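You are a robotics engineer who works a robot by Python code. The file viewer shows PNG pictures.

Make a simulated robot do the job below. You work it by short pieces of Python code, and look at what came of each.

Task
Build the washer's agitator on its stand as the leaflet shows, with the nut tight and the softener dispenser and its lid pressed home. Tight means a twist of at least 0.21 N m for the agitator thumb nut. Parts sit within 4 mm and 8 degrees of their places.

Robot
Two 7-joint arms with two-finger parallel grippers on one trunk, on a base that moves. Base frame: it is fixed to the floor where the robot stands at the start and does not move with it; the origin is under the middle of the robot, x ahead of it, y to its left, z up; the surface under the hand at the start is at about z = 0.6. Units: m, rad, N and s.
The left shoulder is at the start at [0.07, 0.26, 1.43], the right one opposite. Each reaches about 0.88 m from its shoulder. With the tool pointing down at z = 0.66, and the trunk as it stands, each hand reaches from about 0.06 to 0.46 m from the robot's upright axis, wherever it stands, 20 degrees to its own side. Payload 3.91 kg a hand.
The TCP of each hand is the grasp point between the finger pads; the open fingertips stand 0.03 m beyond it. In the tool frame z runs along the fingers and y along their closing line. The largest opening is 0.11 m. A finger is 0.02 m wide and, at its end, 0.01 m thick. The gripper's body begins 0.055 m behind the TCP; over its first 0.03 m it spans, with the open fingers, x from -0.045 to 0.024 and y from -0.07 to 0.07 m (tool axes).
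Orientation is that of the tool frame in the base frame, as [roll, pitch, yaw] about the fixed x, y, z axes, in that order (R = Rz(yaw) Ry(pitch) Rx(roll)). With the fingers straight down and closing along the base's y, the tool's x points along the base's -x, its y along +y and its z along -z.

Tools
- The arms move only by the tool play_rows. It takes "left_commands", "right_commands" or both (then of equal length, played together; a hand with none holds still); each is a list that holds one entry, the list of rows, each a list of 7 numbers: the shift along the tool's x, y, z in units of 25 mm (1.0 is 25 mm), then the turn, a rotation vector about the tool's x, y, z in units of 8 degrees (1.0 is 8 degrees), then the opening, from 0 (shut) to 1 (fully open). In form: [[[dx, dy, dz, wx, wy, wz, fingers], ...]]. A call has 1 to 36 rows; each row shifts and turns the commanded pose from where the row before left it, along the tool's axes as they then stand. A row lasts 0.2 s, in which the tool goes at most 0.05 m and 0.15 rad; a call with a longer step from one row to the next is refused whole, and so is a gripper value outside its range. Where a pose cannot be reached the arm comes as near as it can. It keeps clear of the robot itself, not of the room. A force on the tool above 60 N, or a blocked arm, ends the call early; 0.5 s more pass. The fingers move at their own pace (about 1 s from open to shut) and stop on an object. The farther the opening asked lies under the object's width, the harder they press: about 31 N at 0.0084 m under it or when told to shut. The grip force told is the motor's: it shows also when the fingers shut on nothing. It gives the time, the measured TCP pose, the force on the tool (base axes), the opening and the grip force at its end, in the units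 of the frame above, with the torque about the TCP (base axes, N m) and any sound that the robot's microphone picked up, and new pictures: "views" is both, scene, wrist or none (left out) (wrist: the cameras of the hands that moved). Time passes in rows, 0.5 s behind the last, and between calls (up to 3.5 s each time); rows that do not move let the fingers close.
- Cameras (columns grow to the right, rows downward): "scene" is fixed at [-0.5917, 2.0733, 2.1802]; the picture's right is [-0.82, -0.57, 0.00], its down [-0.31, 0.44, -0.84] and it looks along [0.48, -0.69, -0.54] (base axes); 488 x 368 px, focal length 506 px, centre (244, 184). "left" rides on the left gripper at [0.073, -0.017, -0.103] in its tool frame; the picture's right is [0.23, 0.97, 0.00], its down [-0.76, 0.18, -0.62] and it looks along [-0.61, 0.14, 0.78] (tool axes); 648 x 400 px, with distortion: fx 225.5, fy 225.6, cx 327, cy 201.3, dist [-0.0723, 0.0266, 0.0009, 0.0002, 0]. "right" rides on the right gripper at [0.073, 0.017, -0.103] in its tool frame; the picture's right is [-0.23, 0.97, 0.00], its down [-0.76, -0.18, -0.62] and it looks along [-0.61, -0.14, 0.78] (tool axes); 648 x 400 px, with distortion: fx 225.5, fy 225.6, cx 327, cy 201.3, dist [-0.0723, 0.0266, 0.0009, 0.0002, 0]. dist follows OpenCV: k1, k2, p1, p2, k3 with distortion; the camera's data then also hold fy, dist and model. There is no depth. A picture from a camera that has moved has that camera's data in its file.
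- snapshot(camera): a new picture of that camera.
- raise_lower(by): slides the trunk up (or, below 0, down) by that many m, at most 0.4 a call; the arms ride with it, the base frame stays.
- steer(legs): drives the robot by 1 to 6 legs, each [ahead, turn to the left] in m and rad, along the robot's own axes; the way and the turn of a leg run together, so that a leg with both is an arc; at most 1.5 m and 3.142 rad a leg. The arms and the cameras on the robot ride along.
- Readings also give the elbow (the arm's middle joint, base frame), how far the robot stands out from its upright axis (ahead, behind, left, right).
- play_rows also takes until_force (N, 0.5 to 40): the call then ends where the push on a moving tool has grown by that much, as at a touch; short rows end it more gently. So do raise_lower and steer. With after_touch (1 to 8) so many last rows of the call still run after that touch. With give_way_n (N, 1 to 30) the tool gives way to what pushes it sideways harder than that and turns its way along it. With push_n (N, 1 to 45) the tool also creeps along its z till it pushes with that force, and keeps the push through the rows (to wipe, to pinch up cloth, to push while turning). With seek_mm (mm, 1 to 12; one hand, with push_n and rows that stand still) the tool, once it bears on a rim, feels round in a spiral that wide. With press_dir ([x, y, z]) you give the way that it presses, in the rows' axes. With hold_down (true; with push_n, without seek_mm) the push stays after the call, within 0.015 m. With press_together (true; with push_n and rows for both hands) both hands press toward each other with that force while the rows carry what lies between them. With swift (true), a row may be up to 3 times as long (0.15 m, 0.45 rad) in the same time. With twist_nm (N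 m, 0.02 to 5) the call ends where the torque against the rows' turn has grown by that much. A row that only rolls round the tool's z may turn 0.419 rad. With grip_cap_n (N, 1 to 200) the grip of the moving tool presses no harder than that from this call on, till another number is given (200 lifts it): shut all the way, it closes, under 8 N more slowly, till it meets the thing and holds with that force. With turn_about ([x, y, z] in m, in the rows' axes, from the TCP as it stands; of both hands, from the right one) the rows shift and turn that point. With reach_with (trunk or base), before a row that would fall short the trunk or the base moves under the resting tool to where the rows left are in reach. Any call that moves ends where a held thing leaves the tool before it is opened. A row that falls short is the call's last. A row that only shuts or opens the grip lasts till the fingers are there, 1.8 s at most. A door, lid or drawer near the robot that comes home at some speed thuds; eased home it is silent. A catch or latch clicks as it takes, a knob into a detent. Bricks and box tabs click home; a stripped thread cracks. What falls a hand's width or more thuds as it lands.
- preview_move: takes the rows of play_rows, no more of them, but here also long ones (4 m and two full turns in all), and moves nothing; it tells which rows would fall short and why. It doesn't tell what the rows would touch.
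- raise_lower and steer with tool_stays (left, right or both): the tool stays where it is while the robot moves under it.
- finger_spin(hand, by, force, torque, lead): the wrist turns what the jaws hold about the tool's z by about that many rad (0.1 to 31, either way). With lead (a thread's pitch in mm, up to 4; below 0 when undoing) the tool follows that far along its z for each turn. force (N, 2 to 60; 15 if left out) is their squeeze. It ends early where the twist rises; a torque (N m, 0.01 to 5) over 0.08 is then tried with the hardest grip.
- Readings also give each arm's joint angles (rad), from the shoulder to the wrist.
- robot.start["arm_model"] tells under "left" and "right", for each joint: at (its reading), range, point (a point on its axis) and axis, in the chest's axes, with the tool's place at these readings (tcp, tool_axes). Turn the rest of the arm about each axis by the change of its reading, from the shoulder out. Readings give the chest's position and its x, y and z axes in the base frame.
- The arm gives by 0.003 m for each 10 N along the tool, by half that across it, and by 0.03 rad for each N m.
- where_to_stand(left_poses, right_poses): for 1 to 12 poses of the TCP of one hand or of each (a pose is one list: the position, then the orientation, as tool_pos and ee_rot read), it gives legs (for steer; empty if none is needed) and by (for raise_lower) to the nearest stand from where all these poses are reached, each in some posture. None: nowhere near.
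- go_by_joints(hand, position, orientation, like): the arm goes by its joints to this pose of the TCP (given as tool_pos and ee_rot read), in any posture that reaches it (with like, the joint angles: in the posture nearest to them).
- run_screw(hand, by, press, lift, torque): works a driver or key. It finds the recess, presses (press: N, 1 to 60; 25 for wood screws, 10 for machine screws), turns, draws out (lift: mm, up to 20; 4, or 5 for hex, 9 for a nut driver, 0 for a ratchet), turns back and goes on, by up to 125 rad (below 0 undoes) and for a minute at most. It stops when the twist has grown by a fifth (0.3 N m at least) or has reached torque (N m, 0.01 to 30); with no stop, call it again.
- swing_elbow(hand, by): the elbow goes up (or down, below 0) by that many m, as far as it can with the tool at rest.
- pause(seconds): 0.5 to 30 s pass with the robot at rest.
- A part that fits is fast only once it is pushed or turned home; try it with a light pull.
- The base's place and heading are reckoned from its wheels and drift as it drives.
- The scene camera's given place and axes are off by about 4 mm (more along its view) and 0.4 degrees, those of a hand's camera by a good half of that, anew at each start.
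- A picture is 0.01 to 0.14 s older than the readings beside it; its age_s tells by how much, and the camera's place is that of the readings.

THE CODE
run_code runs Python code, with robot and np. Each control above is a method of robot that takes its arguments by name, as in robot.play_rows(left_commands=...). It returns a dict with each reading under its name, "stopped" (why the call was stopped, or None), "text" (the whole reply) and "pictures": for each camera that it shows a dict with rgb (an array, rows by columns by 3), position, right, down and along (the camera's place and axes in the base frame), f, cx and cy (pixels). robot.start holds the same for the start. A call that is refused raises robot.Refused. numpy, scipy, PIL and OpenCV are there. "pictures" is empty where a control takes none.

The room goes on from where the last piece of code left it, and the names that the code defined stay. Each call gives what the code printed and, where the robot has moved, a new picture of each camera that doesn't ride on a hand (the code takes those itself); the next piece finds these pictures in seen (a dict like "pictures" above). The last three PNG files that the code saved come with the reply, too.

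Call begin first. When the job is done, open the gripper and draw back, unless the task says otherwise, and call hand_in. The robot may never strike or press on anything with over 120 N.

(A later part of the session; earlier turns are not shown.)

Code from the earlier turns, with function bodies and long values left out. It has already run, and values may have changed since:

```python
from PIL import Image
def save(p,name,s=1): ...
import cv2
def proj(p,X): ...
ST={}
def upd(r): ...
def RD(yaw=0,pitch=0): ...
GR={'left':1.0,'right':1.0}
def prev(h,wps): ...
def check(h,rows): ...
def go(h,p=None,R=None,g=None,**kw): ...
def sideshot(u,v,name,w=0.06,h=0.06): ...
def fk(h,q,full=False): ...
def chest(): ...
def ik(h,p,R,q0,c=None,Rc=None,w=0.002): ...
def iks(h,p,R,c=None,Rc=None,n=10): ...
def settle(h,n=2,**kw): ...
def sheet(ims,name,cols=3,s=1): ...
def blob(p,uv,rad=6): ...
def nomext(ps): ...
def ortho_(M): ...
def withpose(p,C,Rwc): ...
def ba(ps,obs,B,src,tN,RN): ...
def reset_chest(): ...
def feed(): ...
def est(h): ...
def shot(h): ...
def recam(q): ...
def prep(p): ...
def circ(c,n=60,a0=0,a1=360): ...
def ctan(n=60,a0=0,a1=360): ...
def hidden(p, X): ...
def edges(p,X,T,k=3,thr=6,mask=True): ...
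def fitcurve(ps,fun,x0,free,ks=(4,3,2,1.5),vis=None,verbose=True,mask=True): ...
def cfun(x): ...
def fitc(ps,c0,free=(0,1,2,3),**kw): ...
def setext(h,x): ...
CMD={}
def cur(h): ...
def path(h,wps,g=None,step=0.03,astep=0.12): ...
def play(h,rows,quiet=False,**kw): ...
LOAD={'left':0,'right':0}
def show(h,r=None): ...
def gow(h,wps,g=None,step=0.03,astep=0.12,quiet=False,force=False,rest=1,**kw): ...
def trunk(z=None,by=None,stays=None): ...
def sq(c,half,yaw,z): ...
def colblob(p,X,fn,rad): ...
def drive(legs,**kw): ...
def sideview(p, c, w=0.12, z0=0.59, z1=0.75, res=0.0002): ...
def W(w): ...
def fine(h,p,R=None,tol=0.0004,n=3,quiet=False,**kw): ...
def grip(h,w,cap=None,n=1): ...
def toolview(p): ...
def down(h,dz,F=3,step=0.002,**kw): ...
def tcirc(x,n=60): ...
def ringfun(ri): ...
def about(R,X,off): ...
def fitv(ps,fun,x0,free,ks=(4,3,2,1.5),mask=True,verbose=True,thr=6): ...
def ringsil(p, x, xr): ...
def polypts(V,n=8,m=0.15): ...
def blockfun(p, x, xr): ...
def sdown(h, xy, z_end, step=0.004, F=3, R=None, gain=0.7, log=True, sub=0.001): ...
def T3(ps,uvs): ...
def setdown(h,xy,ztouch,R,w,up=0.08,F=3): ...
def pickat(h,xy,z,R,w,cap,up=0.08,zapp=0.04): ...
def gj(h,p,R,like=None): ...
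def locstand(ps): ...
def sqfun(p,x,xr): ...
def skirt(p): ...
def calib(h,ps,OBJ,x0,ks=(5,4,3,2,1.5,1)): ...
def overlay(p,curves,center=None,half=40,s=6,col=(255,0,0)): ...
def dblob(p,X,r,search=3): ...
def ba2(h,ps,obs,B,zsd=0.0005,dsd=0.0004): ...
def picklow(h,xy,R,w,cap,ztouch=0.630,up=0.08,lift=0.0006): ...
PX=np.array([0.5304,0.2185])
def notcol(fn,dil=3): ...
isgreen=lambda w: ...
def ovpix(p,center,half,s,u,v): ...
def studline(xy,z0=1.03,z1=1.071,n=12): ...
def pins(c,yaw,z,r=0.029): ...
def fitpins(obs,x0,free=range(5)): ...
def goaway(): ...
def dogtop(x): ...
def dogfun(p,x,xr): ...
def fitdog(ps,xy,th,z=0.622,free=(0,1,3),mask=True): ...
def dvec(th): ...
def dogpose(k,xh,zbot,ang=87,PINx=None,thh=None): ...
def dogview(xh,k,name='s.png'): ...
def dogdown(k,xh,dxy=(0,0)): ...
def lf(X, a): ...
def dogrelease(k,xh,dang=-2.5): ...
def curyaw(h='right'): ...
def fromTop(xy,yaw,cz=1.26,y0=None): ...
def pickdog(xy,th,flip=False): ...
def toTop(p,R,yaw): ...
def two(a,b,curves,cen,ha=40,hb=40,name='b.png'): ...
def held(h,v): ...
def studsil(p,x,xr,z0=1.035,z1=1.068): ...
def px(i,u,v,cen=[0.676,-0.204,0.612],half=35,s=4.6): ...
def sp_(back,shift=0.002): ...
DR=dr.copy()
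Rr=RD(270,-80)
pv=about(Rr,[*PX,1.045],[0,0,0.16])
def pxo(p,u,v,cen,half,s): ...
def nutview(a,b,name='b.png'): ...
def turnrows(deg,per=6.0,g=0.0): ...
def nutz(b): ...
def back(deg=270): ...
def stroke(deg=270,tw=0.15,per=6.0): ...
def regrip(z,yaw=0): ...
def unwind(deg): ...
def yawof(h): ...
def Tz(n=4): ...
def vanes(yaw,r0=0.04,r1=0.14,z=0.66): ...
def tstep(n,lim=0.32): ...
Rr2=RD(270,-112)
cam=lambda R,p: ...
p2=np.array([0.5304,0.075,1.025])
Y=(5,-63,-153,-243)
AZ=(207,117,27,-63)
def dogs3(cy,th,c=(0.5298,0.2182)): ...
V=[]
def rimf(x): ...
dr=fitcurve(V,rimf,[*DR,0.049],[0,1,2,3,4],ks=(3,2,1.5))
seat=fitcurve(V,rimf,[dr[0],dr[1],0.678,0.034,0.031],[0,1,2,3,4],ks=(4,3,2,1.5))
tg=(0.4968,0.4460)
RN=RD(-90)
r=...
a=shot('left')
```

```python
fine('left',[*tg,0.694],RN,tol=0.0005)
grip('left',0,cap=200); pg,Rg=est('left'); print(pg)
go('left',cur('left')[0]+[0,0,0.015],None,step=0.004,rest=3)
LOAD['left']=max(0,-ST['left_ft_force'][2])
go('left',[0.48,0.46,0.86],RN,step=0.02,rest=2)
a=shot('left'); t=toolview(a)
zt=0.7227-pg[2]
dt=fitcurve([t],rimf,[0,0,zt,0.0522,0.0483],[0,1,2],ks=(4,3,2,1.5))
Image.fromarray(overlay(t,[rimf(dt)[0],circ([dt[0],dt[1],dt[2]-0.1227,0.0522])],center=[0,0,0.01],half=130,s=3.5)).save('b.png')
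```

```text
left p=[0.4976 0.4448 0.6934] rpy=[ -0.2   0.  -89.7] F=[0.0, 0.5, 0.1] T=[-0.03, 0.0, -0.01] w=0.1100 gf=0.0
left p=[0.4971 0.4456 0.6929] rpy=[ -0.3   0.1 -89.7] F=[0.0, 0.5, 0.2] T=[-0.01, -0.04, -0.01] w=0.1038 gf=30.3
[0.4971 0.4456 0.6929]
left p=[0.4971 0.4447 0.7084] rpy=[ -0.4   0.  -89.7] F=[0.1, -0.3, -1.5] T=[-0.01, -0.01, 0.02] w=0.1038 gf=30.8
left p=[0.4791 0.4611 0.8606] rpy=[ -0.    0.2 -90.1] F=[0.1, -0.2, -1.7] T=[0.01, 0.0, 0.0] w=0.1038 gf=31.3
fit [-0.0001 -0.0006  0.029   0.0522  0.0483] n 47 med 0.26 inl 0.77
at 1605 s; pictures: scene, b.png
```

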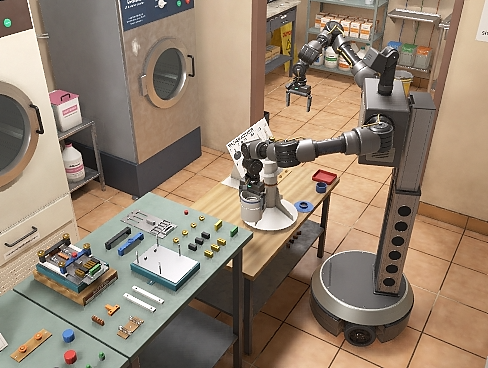

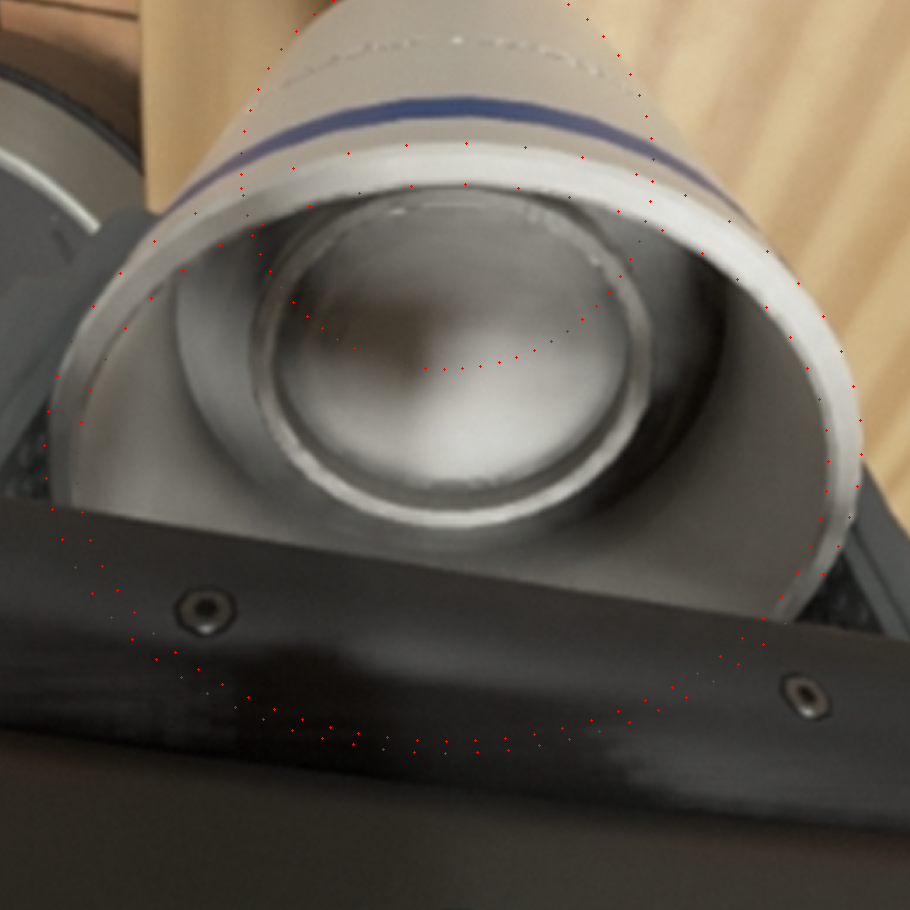

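```python
go('left',[0.46,0.46,1.05],RN,quiet=True)
trunk(1.425,stays='right')
show('left'); show('right')
gow('right',[([0.56,-0.02,1.10],RD(270,-40)),(pv,Rr),(p2,Rr2)],quiet=True)
gow('left',[([0.46,0.44,1.25],RN),([0.53,0.218,1.25],RN)],quiet=True,rest=3)
a=shot('left'); b=shot('right'); save(b,'a.png',2)
Image.fromarray(sideview(b,[0.53,0.218],w=0.16,z0=0.96,z1=1.24,res=0.0003)).save('b.png')
```

```text
chest z 1.4229
left p=[0.4591 0.4611 1.2187] rpy=[  0.1  -0.1 -90.2] F=[-0.3, 0.9, -2.3] T=[0.0, -0.03, 0.01] w=0.1038 gf=30.9
right p=[ 0.5599 -0.0802  1.1294] rpy=[  0.1   0.  -90.1] F=[-0.4, -0.6, 0.1] T=[-0.02, 0.0, 0.0] w=0.1099 gf=0.1
at 1617 s; pictures: scene, a.png, b.png
```

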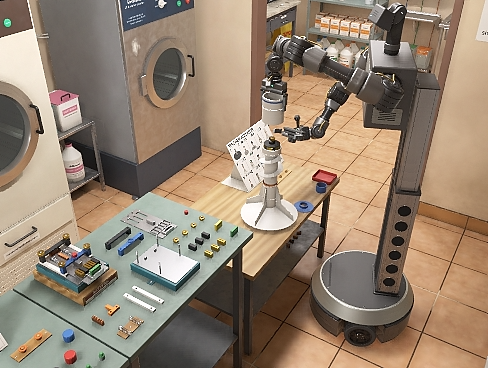

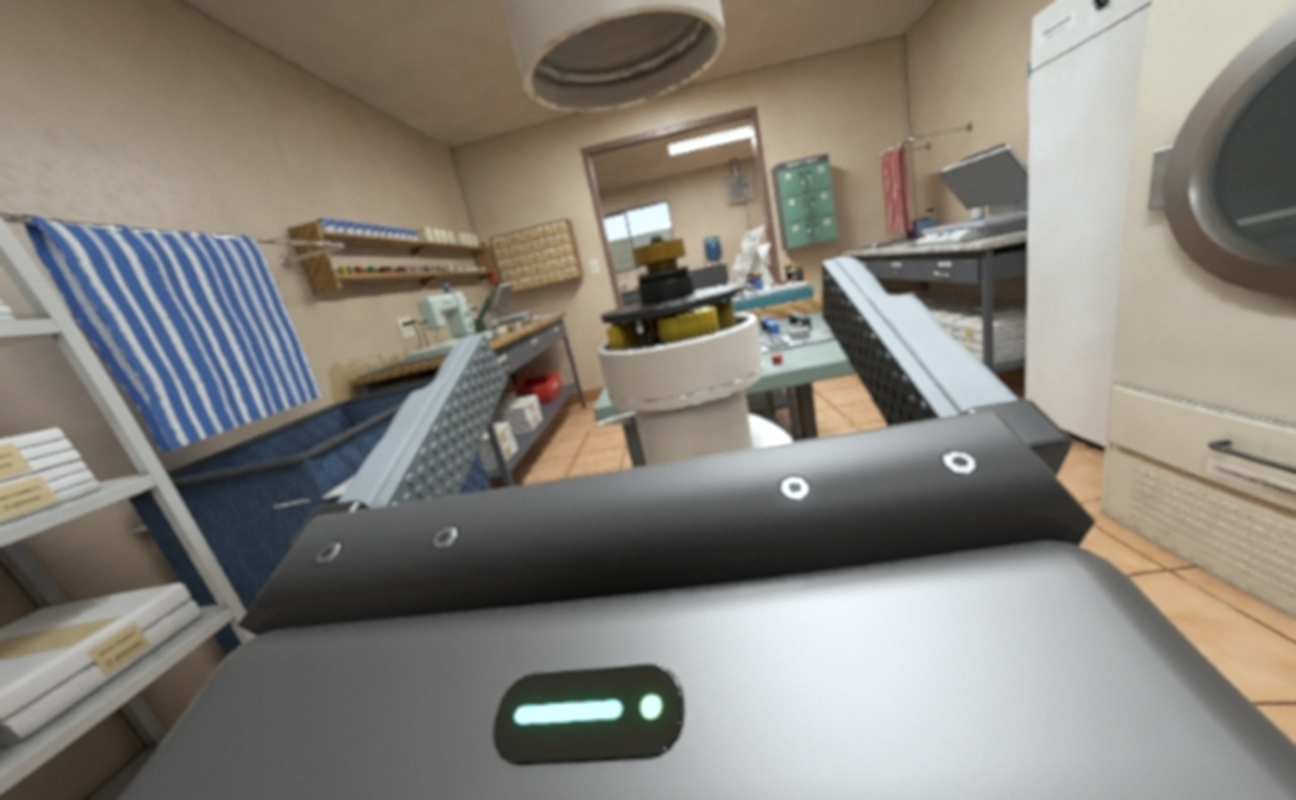

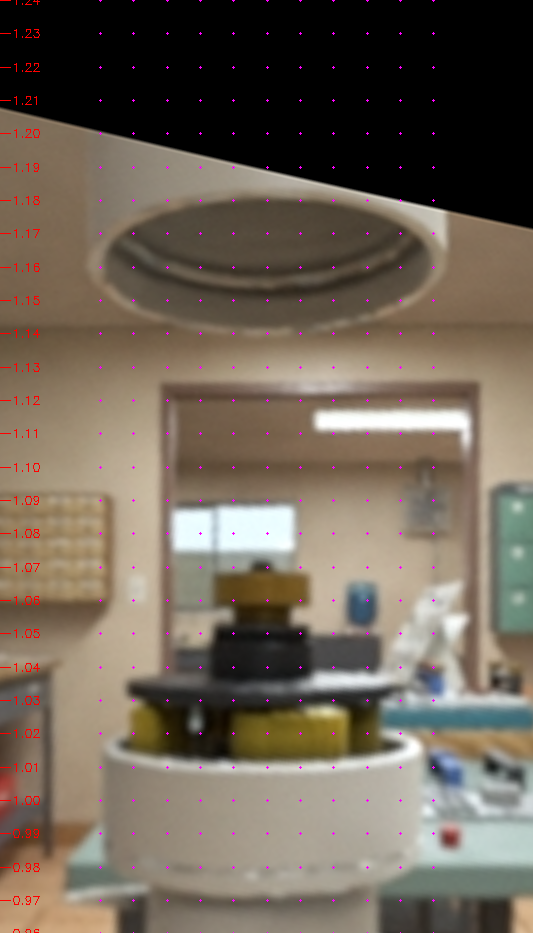

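```python
fine('left',[0.5293,0.2182,1.215],RN,tol=0.0005)
a=shot('left'); b=shot('right'); pe,Re=est('left')
zb=pe[2]+0.029-0.1227
def near(p,X,x): return ((X[:,:2]-x[:2])@(p['position'][:2]-x[:2]))/np.linalg.norm(p['position'][:2]-x[:2])>0.035
def visb(p,X,x): return near(p,X,x) if p['h']=='left' else np.ones(len(X),bool)
db=fitcurve([a,b],lambda x:tcirc(x,120),[pe[0],pe[1],zb,0.0522,0,0],[0,1,2],vis=visb,mask=False,ks=(3,2,1.5))
dsx=fitv([b],studsil,[db[0],db[1],0,0.0522,zb+0.005,zb+0.06],[0,3],mask=False,ks=(3,2,1.5))
csx=fitv([b],studsil,[0.529,0.218,0,0.0475,0.985,1.012],[0,3],mask=False,ks=(3,2,1.5))
cr=fitcurve([a,b],lambda x:tcirc(x,120),[0.529,0.218,1.017,0.0475,0,0],[0,1,2],vis=near,mask=False,ks=(2,1.5))
sheet([overlay(a,[tcirc(db,120)[0],tcirc(cr,120)[0]],center=[0.53,0.26,1.05],half=60,s=5.3),overlay(b,[tcirc(db,120)[0],tcirc(cr,120)[0],studsil(b,dsx,dsx)[0],studsil(b,csx,csx)[0]],center=[0.53,0.218,1.08],half=100,s=3.2)],'b.png',cols=2)
```

```text
left p=[0.5295 0.2177 1.2147] rpy=[ -0.1   0.1 -90. ] F=[-0.7, -0.5, -1.5] T=[-0.01, 0.0, -0.01] w=0.1038 gf=30.9
fit [0.5297 0.2173 1.1205 0.0522 0.     0.    ] n 94 med 0.27 inl 0.66
fit [0.5299 0.2173 0.     0.0533 1.126  1.181 ] n 39 med 0.06 inl 0.97
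fit [0.5285 0.218  0.     0.047  0.985  1.012 ] n 30 med 0.08 inl 0.93
fit [0.5296 0.2178 1.0165 0.0475 0.     0.    ] n 50 med 0.14 inl 0.7
at 1619 s; pictures: scene, b.png
```

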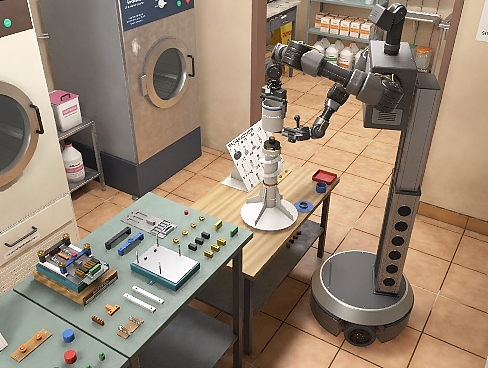

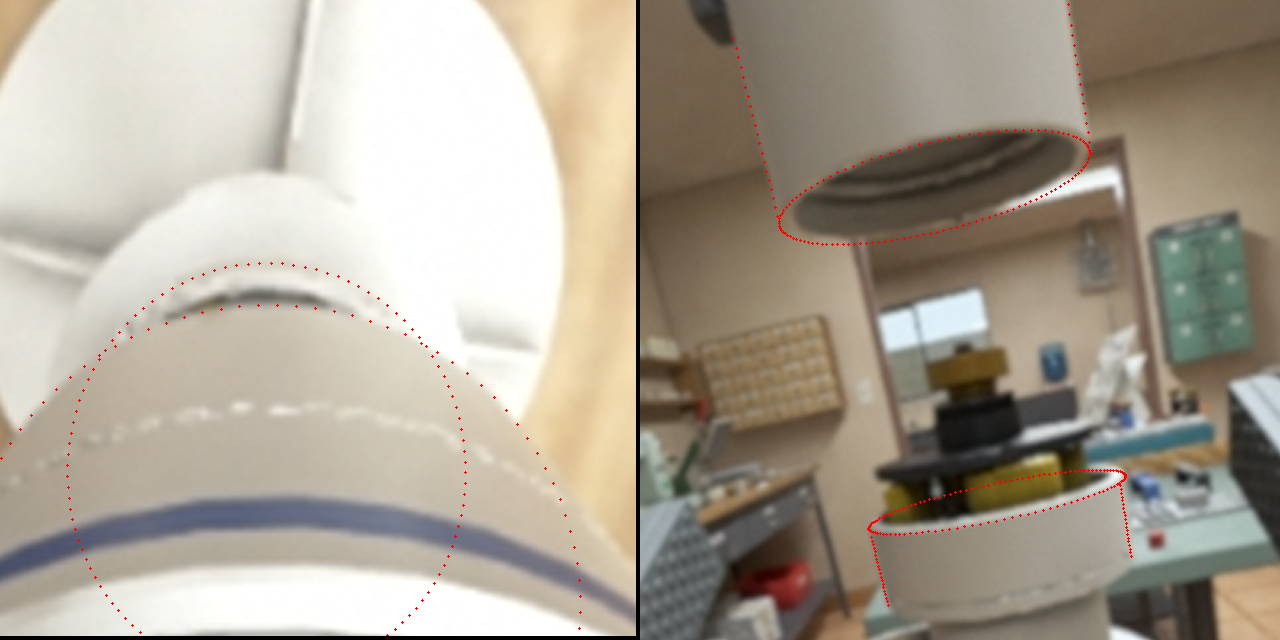

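```python
tg=(0.5285,0.2183)
fine('left',[*tg,1.185],RN,tol=0.0006,step=0.01)
r=sdown('left',tg,1.118,step=0.008,F=2,R=RN,sub=0.002)
def lat(b,zb,verbose=True):
    d=b['position'][:2]-np.array([0.529,0.218]); d/=np.linalg.norm(d); u=np.array([-d[1],d[0]])
    def f(z0,z1,r):
        def fun(p,x,xr):
            c=np.array([0.529,0.218])+x[0]*u; cr=np.array([0.529,0.218])+xr[0]*u
            return studsil(p,np.array([*c,0,x[1]]),np.array([*cr,0,xr[1],z0,z1]))
        return fitv([b],fun,[0,r],[0,1],mask=False,ks=(3,2,1.5),verbose=False)
    A=f(zb+0.003,zb+0.03,0.053); B=f(0.984,min(zb-0.008,1.010),0.0475)
    print('u',u.round(2),'disp',(A*1000).round(1),'cup',(B*1000).round(1),'diff mm',((A[0]-B[0])*1000).round(2)); return u,A[0]-B[0]
b1=shot('right'); zb=est('left')[0][2]-0.094; l1=lat(b1,zb)
def vpose(yaw,dist=0.143,z=1.025,pitch=-112):
    d=np.array([np.cos(np.radians(yaw)),np.sin(np.radians(yaw))]); return np.r_[PX+dist*d,z],RD(yaw,pitch)
for y in (200,215,330,345): print(y,check('right',path('right',[vpose(yy) for yy in np.linspace(270,y,5)[1:]],None,0.1,0.4)))
Image.fromarray(sideview(b1,[0.529,0.218],w=0.14,z0=0.96,z1=1.07,res=0.00018)).save('b.png')
```

```text
left p=[0.5287 0.2188 1.1849] rpy=[ -0.1   0.1 -89.9] F=[-0.5, 0.1, -1.9] T=[0.02, 0.02, -0.02] w=0.1038 gf=31.1
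[   0.8   -1.7 1177.6] [  -1.1   -0.5 1169. ] [   0.5   -0.5 1160. ] [   0.     0.2 1152.8] [  -0.2    0.4 1144.6] [   0.6   -0.1 1136.9] [  -1.    -0.4 1129.7] [   0.1    0.2 1121.6] [  -0.1   -0.5 1119.1] [  -0.1   -0.  1116.4] 
left p=[0.5284 0.2183 1.1164] rpy=[ -0.   -0.4 -90. ] F=[-0.5, 0.6, -1.6] T=[-0.02, 0.0, -0.01] w=0.1038 gf=30.9
u [1.   0.07] disp [ 0.6 54.1] cup [-0.6 47.6] diff mm 1.19
200 (False, "right hand would fall short: row 4 (row 4: the arm would meet the robot's body; short by 0.007 m and 0.052 rad; no clear posture reaches the last pose from here; it does with the base 0.1 m ahead and 0.0 to the left and the trunk moved by -0.15; it does with the tool turned by [-0.087, -0.035, 0.244] rad about the base axes; with reach_with the robot looks for a place from which the rows are in reach)")
215 (True, 'every row is in reach')
330 (False, 'right hand would fall short: row 3, 4 (row 3: the arm is stretched; short by 0.036 m and 0.262 rad; the last pose is in reach with the trunk moved by -0.25 m; with reach_with the robot looks for a place from which the rows are in reach)')
345 (False, 'right hand would fall short: row 2, 3, 4 (row 2: the arm is stretched; short by 0.017 m and 0.105 rad; no clear posture reaches the last pose from here; it does with the base 0.1 m ahead and 0.0 to the left and the trunk moved by -0.3; with reach_with the robot looks for a place from which the rows are in reach)')
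at 1634 s; pictures: scene, b.png
```

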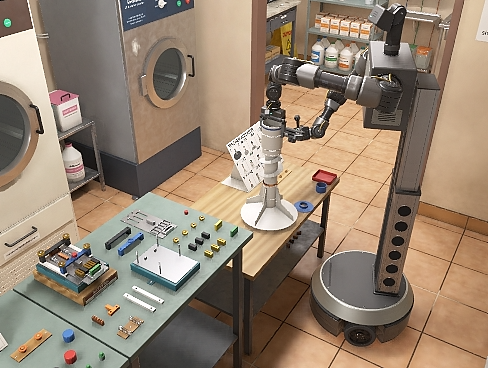

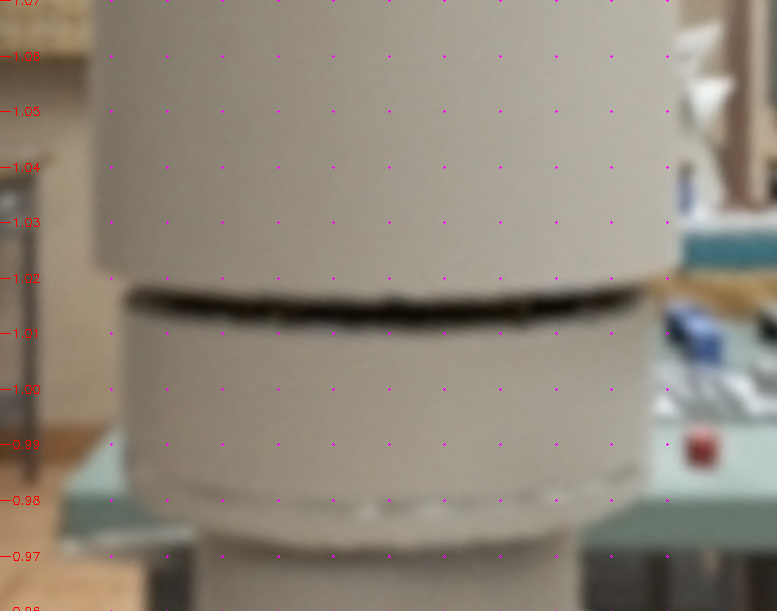

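```python
gow('right',[vpose(y) for y in (255,240,222)],quiet=True,rest=3)
b2=shot('right'); l2=lat(b2,zb); show('left')
Image.fromarray(sideview(b2,[0.529,0.218],w=0.14,z0=0.96,z1=1.07,res=0.00015)).save('b.png')
```

```text
u [ 0.72 -0.69] disp [-0.5 53.5] cup [ 0.9 48. ] diff mm -1.38
left p=[0.5284 0.2188 1.1155] rpy=[ -0.   -0.3 -90. ] F=[0.8, -0.8, -1.3] T=[0.0, 0.01, 0.02] w=0.1038 gf=30.5
at 1637 s; pictures: scene, b.png
```

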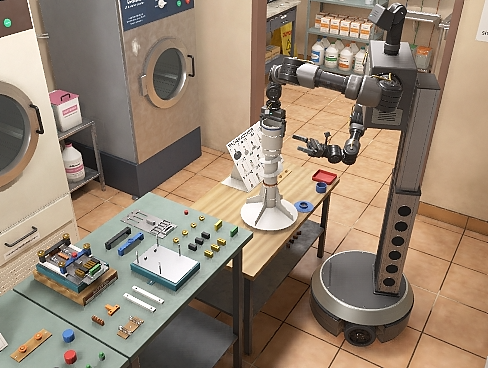

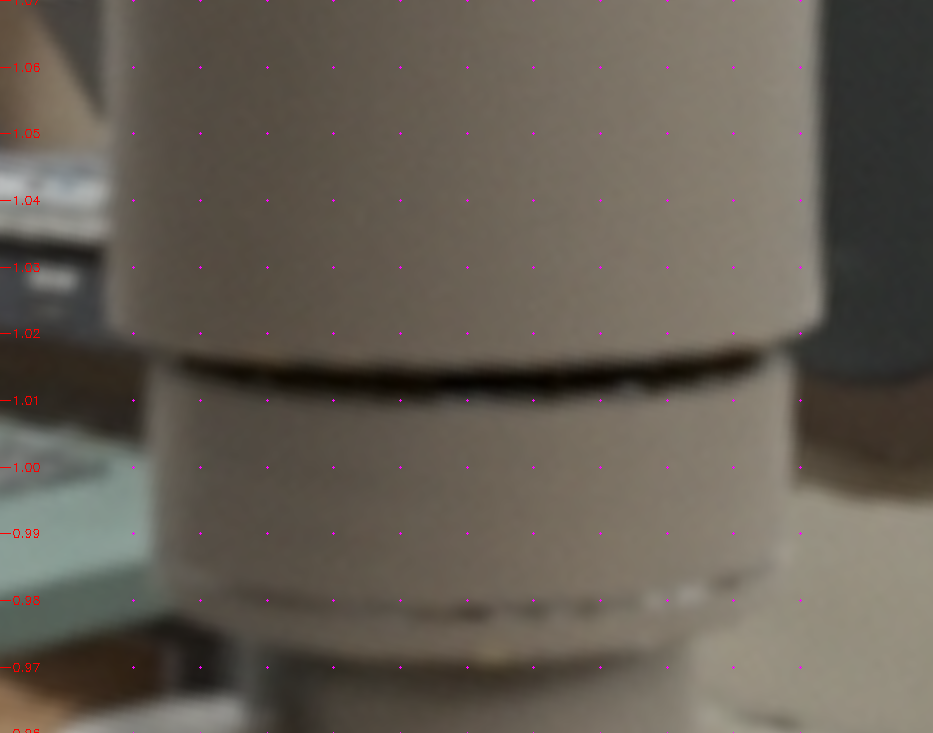

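```python
tg=(0.5283,0.2173)
fine('left',[*tg,1.1155],RN,tol=0.0004)
r=sdown('left',tg,1.092,step=0.0015,F=3,R=RN,sub=0.0006)
print([l for l in r['text'].split('\n') if 'sound' in l or 'heard' in l])
b2=shot('right')
Image.fromarray(sideview(b2,[0.529,0.218],w=0.14,z0=0.96,z1=1.07,res=0.00015)).save('b.png')
```

```text
left p=[0.5285 0.217  1.1153] rpy=[  0.1   0.3 -89.9] F=[0.1, -0.9, -0.8] T=[0.01, 0.01, -0.02] w=0.1038 gf=31.4
[  -0.4   -0.4 1114.2] [  -0.7    0.5 1112.6] [   0.5   -0.2 1111. ] [  -0.1   -0.5 1110.3] [  -0.    -0.3 1108.2] [   0.2    0.4 1106.9] [  -0.1   -0.1 1104.9] [   0.3   -0.2 1103.9] [   0.1    0.4 1102.4] [  -0.8    0.1 1100.7] [   0.9    1.5 1099.4] [   0.2   -0.6 1097.3] left p=[0.5295 0.2168 1.0973] rpy=[ -0.4   0.1 -90. ] F=[0.3, 0.5, -2.9] T=[0.06, -0.09, 0.02] w=0.1038 gf=31.4 STOP:stopped in row 3 (left hand): the force on the tool changed by as much as was asked; the commanded pose now lies on the row's line, as far along as the tool got | stopped in row 3 (left hand): the force on the tool changed by as much as was asked; the commanded pose now lies on the row's line, as far along as the tool got
[   1.2   -0.5 1097.3] 
left p=[0.5295 0.2168 1.0973] rpy=[ -0.4   0.1 -90. ] F=[0.3, 0.5, -2.9] T=[0.06, -0.09, 0.02] w=0.1038 gf=31.4
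[]
at 1652 s; pictures: scene, b.png
```

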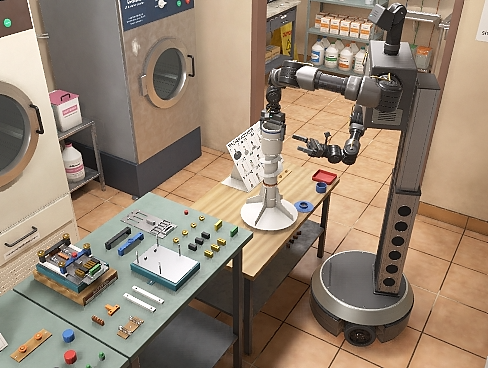

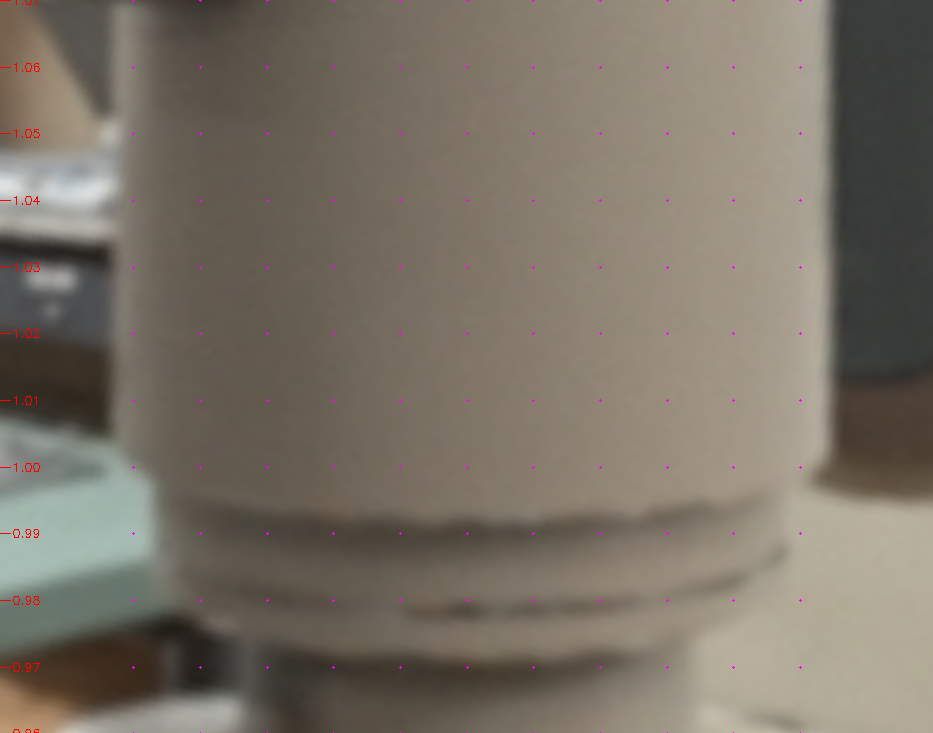

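```python
def snd(r): return [l for l in r['text'].split('\n') if any(k in l for k in ('sound','heard','click','microphone','crack','thud'))]
def press(h,n,lim,dz=0.001,g=0.0):
    for i in range(n):
        r=upd(robot.play_rows(**{h+'_commands':[[[0,0,dz/0.025,0,0,0,g],[0,0,0,0,0,0,g],[0,0,0,0,0,0,g]]]}))
        print(np.round(est(h)[0],4),ST[h+'_ft_force'],ST[h+'_torque'],ST[h+'_grip_width'],snd(r),r['stopped'] or '')
        if r['stopped'] or ST[h+'_ft_force'][2]>lim: break
    CMD.pop(h,None)
press('left',14,26)
b2=shot('right')
Image.fromarray(sideview(b2,[0.529,0.218],w=0.14,z0=0.96,z1=1.07,res=0.00015)).save('b.png')
```

```text
[0.529  0.2167 1.0969] [0.9, 0.6, 1.9] [0.12, -0.14, 0.0] 0.1038 [] 
[0.5291 0.2168 1.0967] [0.5, 0.0, 4.3] [0.13, -0.11, 0.0] 0.1038 [] 
[0.529  0.216  1.0969] [0.0, 1.1, 4.4] [0.14, -0.11, 0.01] 0.1038 [] 
[0.5292 0.2162 1.097 ] [0.7, -0.5, 9.9] [0.17, -0.11, -0.03] 0.1038 [] 
[0.5291 0.2162 1.0961] [1.2, 1.1, 9.8] [0.13, -0.03, 0.05] 0.1038 [] 
[0.529  0.2168 1.0961] [-0.5, 0.9, 11.9] [0.07, -0.08, 0.0] 0.1038 [] 
[0.529  0.2169 1.0962] [0.2, 1.2, 15.4] [0.1, -0.06, 0.02] 0.104 [] 
[0.529  0.2169 1.0963] [0.0, 0.3, 15.7] [0.12, -0.11, -0.02] 0.104 [] 
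[0.5291 0.2165 1.0959] [-0.2, 1.1, 19.8] [0.06, -0.07, 0.02] 0.104 [] 
[0.529  0.2165 1.0959] [-0.3, 1.1, 20.6] [0.09, -0.09, -0.01] 0.104 [] 
[0.5284 0.2163 1.0958] [1.3, 0.8, 23.9] [0.16, -0.08, -0.01] 0.104 [] 
[0.5283 0.2162 1.0959] [0.1, 1.0, 23.8] [0.19, -0.11, 0.05] 0.104 [] 
[0.5286 0.2161 1.096 ] [0.3, 0.8, 27.8] [0.13, -0.07, 0.0] 0.104 []
at 1662 s; pictures: scene, b.png
```

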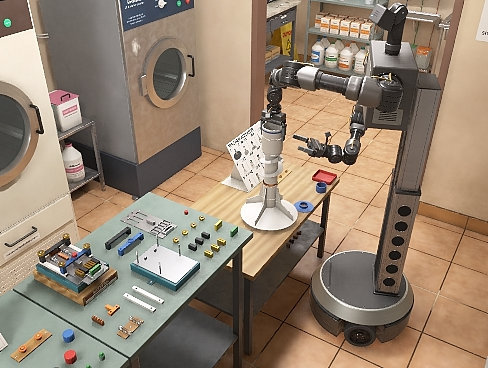

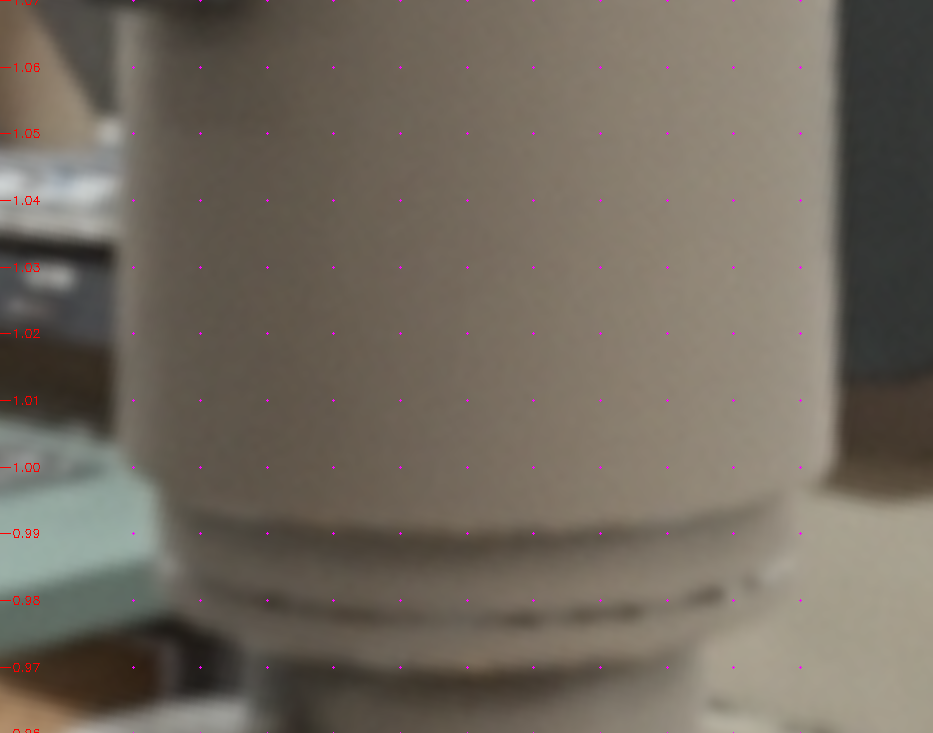

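```python
def unload(h,n,lim,dz=0.001,g=0.0):
    for i in range(n):
        r=upd(robot.play_rows(**{h+'_commands':[[[0,0,-dz/0.025,0,0,0,g],[0,0,0,0,0,0,g],[0,0,0,0,0,0,g]]]}))
        print(np.round(est(h)[0],4),ST[h+'_ft_force'],ST[h+'_torque'],ST[h+'_grip_width'],snd(r),r['stopped'] or '')
        if r['stopped'] or ST[h+'_ft_force'][2]<lim or est(h)[0][2]>ZMAX: break
    CMD.pop(h,None)
ZMAX=1.1005
unload('left',6,4,dz=0.002); unload('left',10,-5.0,dz=0.0008)
b3=shot('right')
Image.fromarray(sideview(b3,[0.529,0.218],w=0.14,z0=0.96,z1=1.07,res=0.00015)).save('b.png')
```

```text
[0.5283 0.2153 1.0961] [0.6, 1.0, 22.1] [0.11, -0.15, -0.01] 0.104 [] 
[0.5283 0.2157 1.0959] [0.7, 0.7, 16.6] [0.09, -0.18, 0.03] 0.104 [] 
[0.5275 0.2162 1.0959] [0.4, 1.1, 13.4] [0.14, -0.15, 0.0] 0.104 [] 
[0.5279 0.2164 1.0965] [1.3, 0.7, 9.9] [0.18, -0.17, -0.03] 0.104 [] 
[0.5279 0.2168 1.0967] [0.3, 1.0, 6.5] [0.11, -0.16, 0.02] 0.104 [] 
[0.5279 0.2159 1.0968] [0.9, 0.5, 1.2] [0.13, -0.19, 0.01] 0.104 [] 
[0.5275 0.2166 1.0967] [-0.2, -0.1, -0.4] [0.07, -0.19, -0.05] 0.104 [] 
[0.527  0.2161 1.0967] [0.5, 0.6, -2.2] [0.04, -0.16, -0.02] 0.104 [] 
[0.5271 0.2162 1.0969] [0.6, 1.8, -4.5] [0.17, -0.14, 0.0] 0.104 [] 
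[0.5272 0.2166 1.0976] [1.1, 0.4, -5.1] [0.16, -0.17, -0.01] 0.104 []
at 1669 s; pictures: scene, b.png
```

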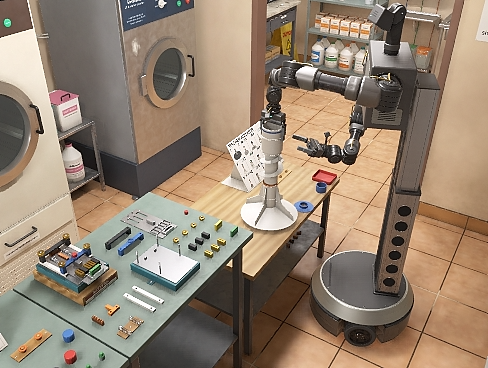

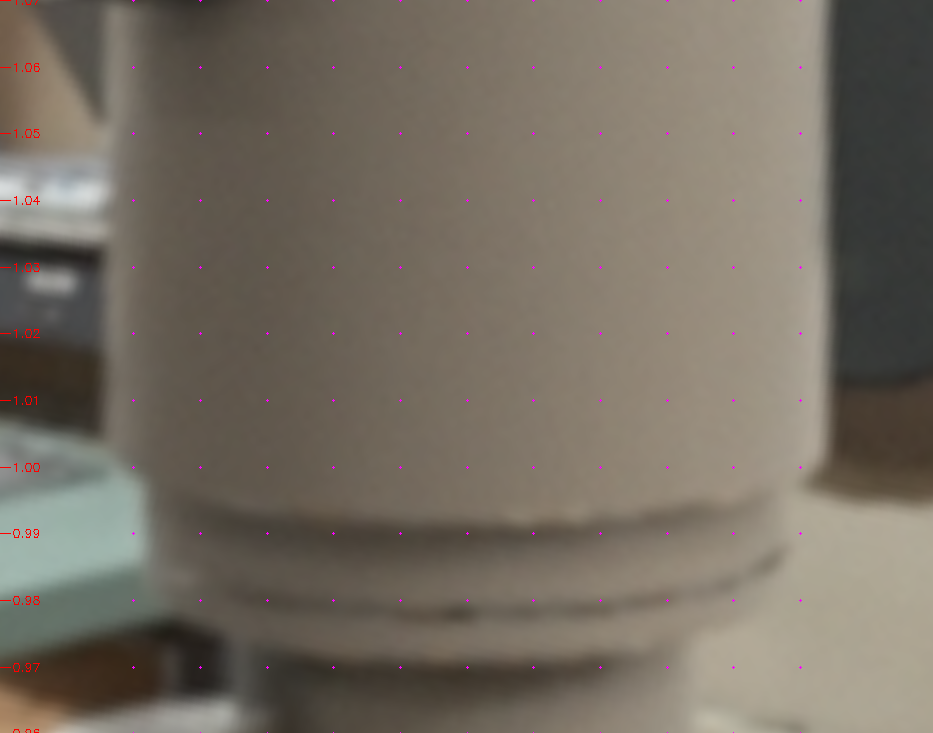

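```python
upd(robot.play_rows(left_commands=[[[0,0,0.0015/0.025,0,0,0,0],[0,0,0,0,0,0,0],[0,0,0,0,0,0,0]]])); CMD.pop('left',None); show('left')
def unroll(p,c,r,a0,a1,z0,z1,res=0.0001):
    A=np.radians(np.linspace(a0,a1,700)); Z=np.arange(z1,z0,-res)
    X=np.stack([c[0]+r*np.cos(A)[None]+0*Z[:,None],c[1]+r*np.sin(A)[None]+0*Z[:,None],Z[:,None]+0*A[None]],-1)
    uv=proj(p,X.reshape(-1,3)).reshape(len(Z),len(A),2).astype(np.float32)
    im=cv2.remap(np.asarray(p['rgb']).astype(np.uint8),uv[...,0],uv[...,1],cv2.INTER_CUBIC)
    return im,Z
im,Z=unroll(b,db[:2],0.0485,150,30,db[2]-0.004,db[2]+0.03)
im=np.clip(im.astype(float)*1.8,0,255).astype(np.uint8)
for k in range(0,30,2):
    rr=int(np.argmin(abs(Z-db[2]-k/1000))); cv2.line(im,(0,rr),(12,rr),(255,0,0),1); cv2.putText(im,str(k),(14,rr+4),0,0.4,(255,0,0),1); cv2.circle(im,(350,rr),1,(255,0,0),-1)
im2,Z2=unroll(b3,(0.5285,0.217),0.0522,180,270,0.975,1.012)
for k in range(976,1012,2):
    rr=int(np.argmin(abs(Z2-k/1000))); cv2.line(im2,(0,rr),(12,rr),(255,0,0),1); cv2.putText(im2,str(k),(14,rr+4),0,0.4,(255,0,0),1); cv2.circle(im2,(350,rr),1,(255,0,0),-1)
sheet([im,im2],'b.png',cols=1,s=1.4)
```

```text
left p=[0.5264 0.2147 1.0967] rpy=[ -0.1   0.1 -90. ] F=[2.2, 1.5, -3.8] T=[0.19, -0.18, 0.01] w=0.1040 gf=30.2
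at 1670 s; pictures: scene, b.png
```

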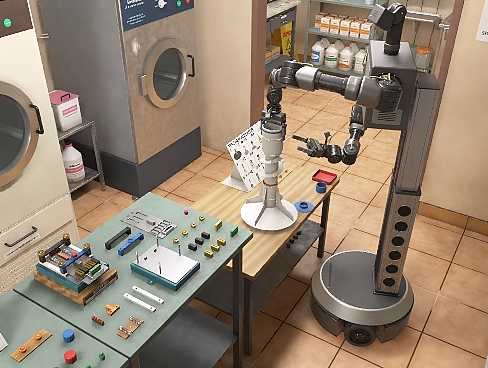

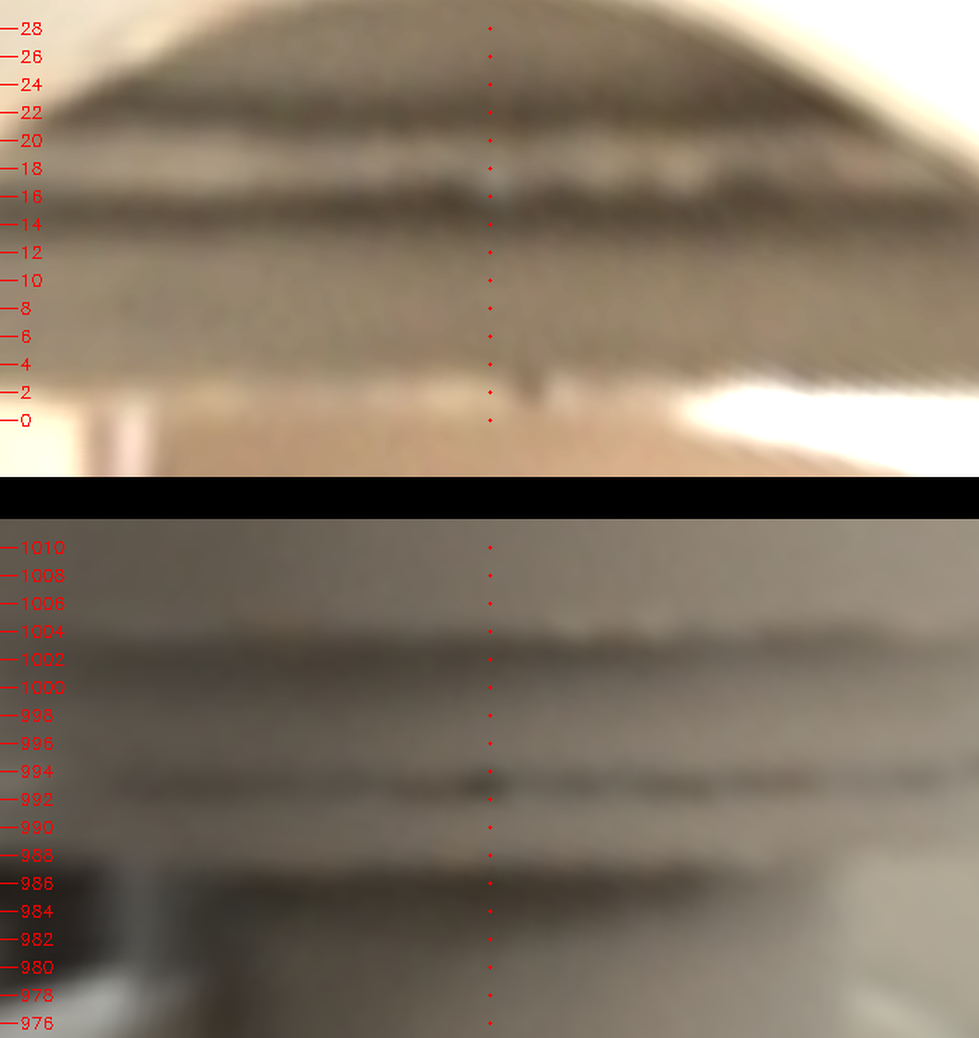

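```python
LOAD['left']=0
for i in range(3):
    e=np.array([0.5292,0.2175])-est('left')[0][:2]; Rc=est('left')[1]
    v=Rc.T@np.r_[0.8*e,-0.0004]/0.025
    upd(robot.play_rows(left_commands=[[[*v,0,0,0,0],[0,0,0,0,0,0,0],[0,0,0,0,0,0,0]]])); CMD.pop('left',None); show('left')
upd(robot.play_rows(left_commands=[[[0,0,0,0,0,0,1.0]]*2])); GR['left']=1.0; CMD.pop('left',None); show('left')
a=shot('left'); t=toolview(a)
dt=fitcurve([t],rimf,[0,0,0.029,0.0522,0.0483],[0,1,2],ks=(3,2,1.5))
cw=held('left',dt[:3]); print(cw)
xy=cw[:2]+np.array([0.0,0.0]); 
for z in (1.105,1.12,1.135,1.15,1.165,1.185):
    r=go('left',[*xy,z],RN,step=0.003,until_force=3,rest=0,quiet=True); print(np.round(est('left')[0],4),end=' ')
    if r['stopped']: break
show('left')
a=shot('left'); b=shot('right'); save(a,'a.png',2); save(b,'b.png',2)
```

```text
left p=[0.5286 0.2177 1.0972] rpy=[ -0.4  -0.3 -90. ] F=[-0.5, -0.4, -2.4] T=[0.04, -0.02, 0.03] w=0.1040 gf=30.3
left p=[0.5294 0.2184 1.0971] rpy=[ -0.4  -0.2 -90. ] F=[-0.8, 0.4, 0.8] T=[-0.01, -0.06, 0.0] w=0.1040 gf=30.7
left p=[0.5292 0.2164 1.0964] rpy=[ -0.5  -0.1 -90. ] F=[0.4, 0.7, 0.2] T=[0.06, 0.01, 0.01] w=0.1040 gf=30.5
left p=[0.5296 0.2171 1.0953] rpy=[ -0.1   0.1 -90. ] F=[0.7, 0.3, -0.2] T=[-0.01, -0.02, -0.03] w=0.1100 gf=0.0
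fit [ 0.0002 -0.0009  0.0274  0.0522  0.0483] n 32 med 0.55 inl 0.5
[0.5288 0.2168 1.1228]
[0.5292 0.2168 1.1059] [0.5298 0.2172 1.1212] [0.5298 0.2177 1.1352] [0.5296 0.2175 1.1503] [0.5306 0.2176 1.1651] [0.5304 0.218  1.186 ] left p=[0.5304 0.218  1.186 ] rpy=[ -0.1   0.2 -89.9] F=[0.7, 0.0, 0.2] T=[-0.01, -0.03, -0.02] w=0.1100 gf=0.1
at 1682 s; pictures: scene, a.png, b.png
```

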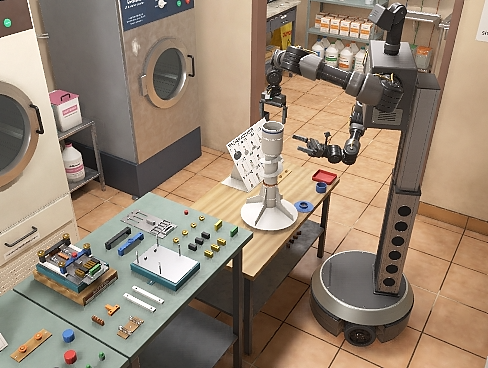

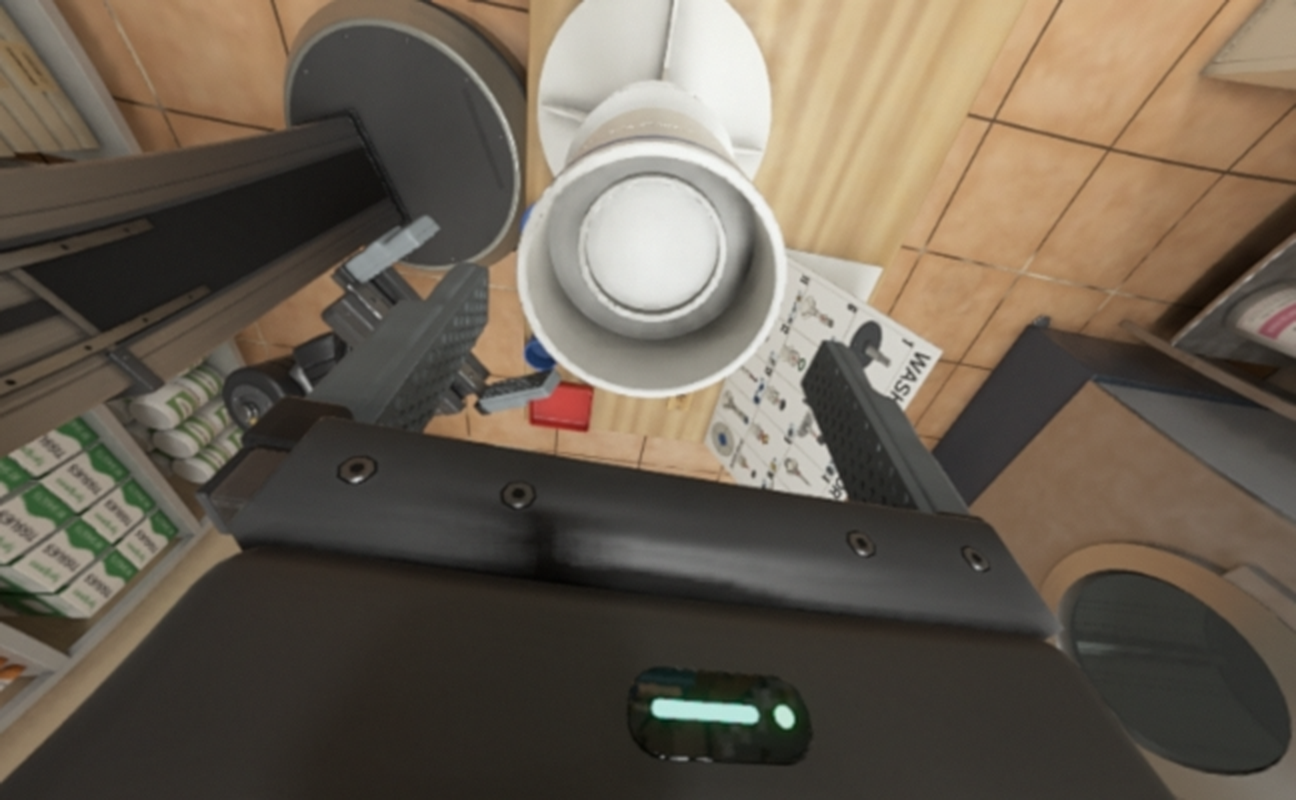

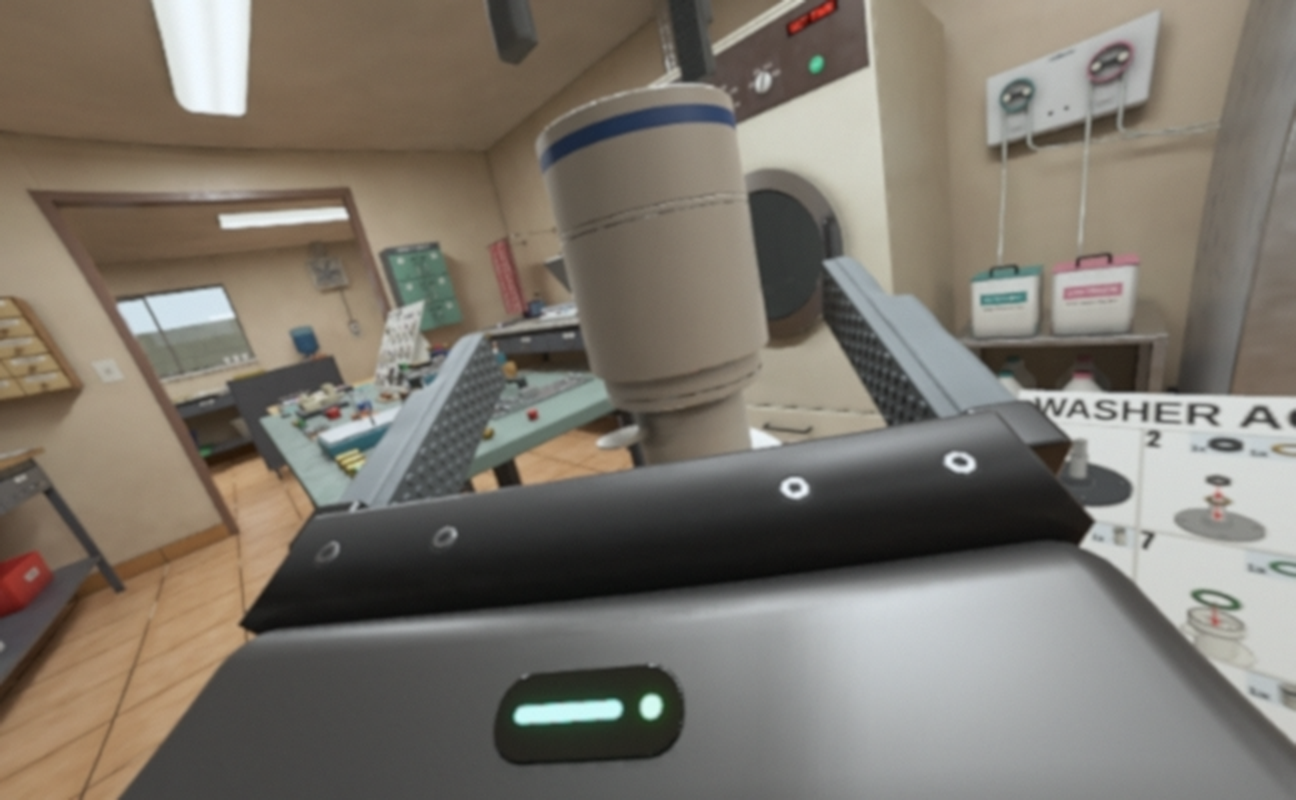

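```python
V=[a]
for yaw in (-10,-170):
    gow('left',[([*PX,1.186],RD(-90)),([*PX,1.186],RD(yaw))],quiet=True,rest=3); V.append(shot('left'))
rim=fitcurve(V,rimf,[0.5293,0.2175,1.125,0.0522,0.0483],[0,1,2],ks=(3,2,1.5))
seat=fitcurve(V,rimf,[rim[0],rim[1],rim[2]-0.040,0.035,0.0318],[0,1,2,3,4],ks=(2.5,2,1.5))
sheet([overlay(v,[rimf(rim)[0],rimf(seat)[0]],center=[rim[0],rim[1],1.11],half=80,s=4) for v in V],'b.png',cols=2)
go('left',[*PX,1.2],RD(-120),quiet=True)
go('left',[0.35,0.48,1.18],RD(-120),quiet=True)
gow('right',[vpose(240),vpose(270),(pv,Rr),([0.56,-0.02,1.10],RD(270,-40)),([0.56,-0.08,1.13],RD(270))],quiet=True)
```

```text
fit [0.5276 0.2175 1.1256 0.0522 0.0483] n 345 med 0.41 inl 0.57
fit [0.5278 0.218  1.0885 0.0336 0.0305] n 319 med 0.26 inl 0.79
at 1702 s; pictures: scene, b.png
```

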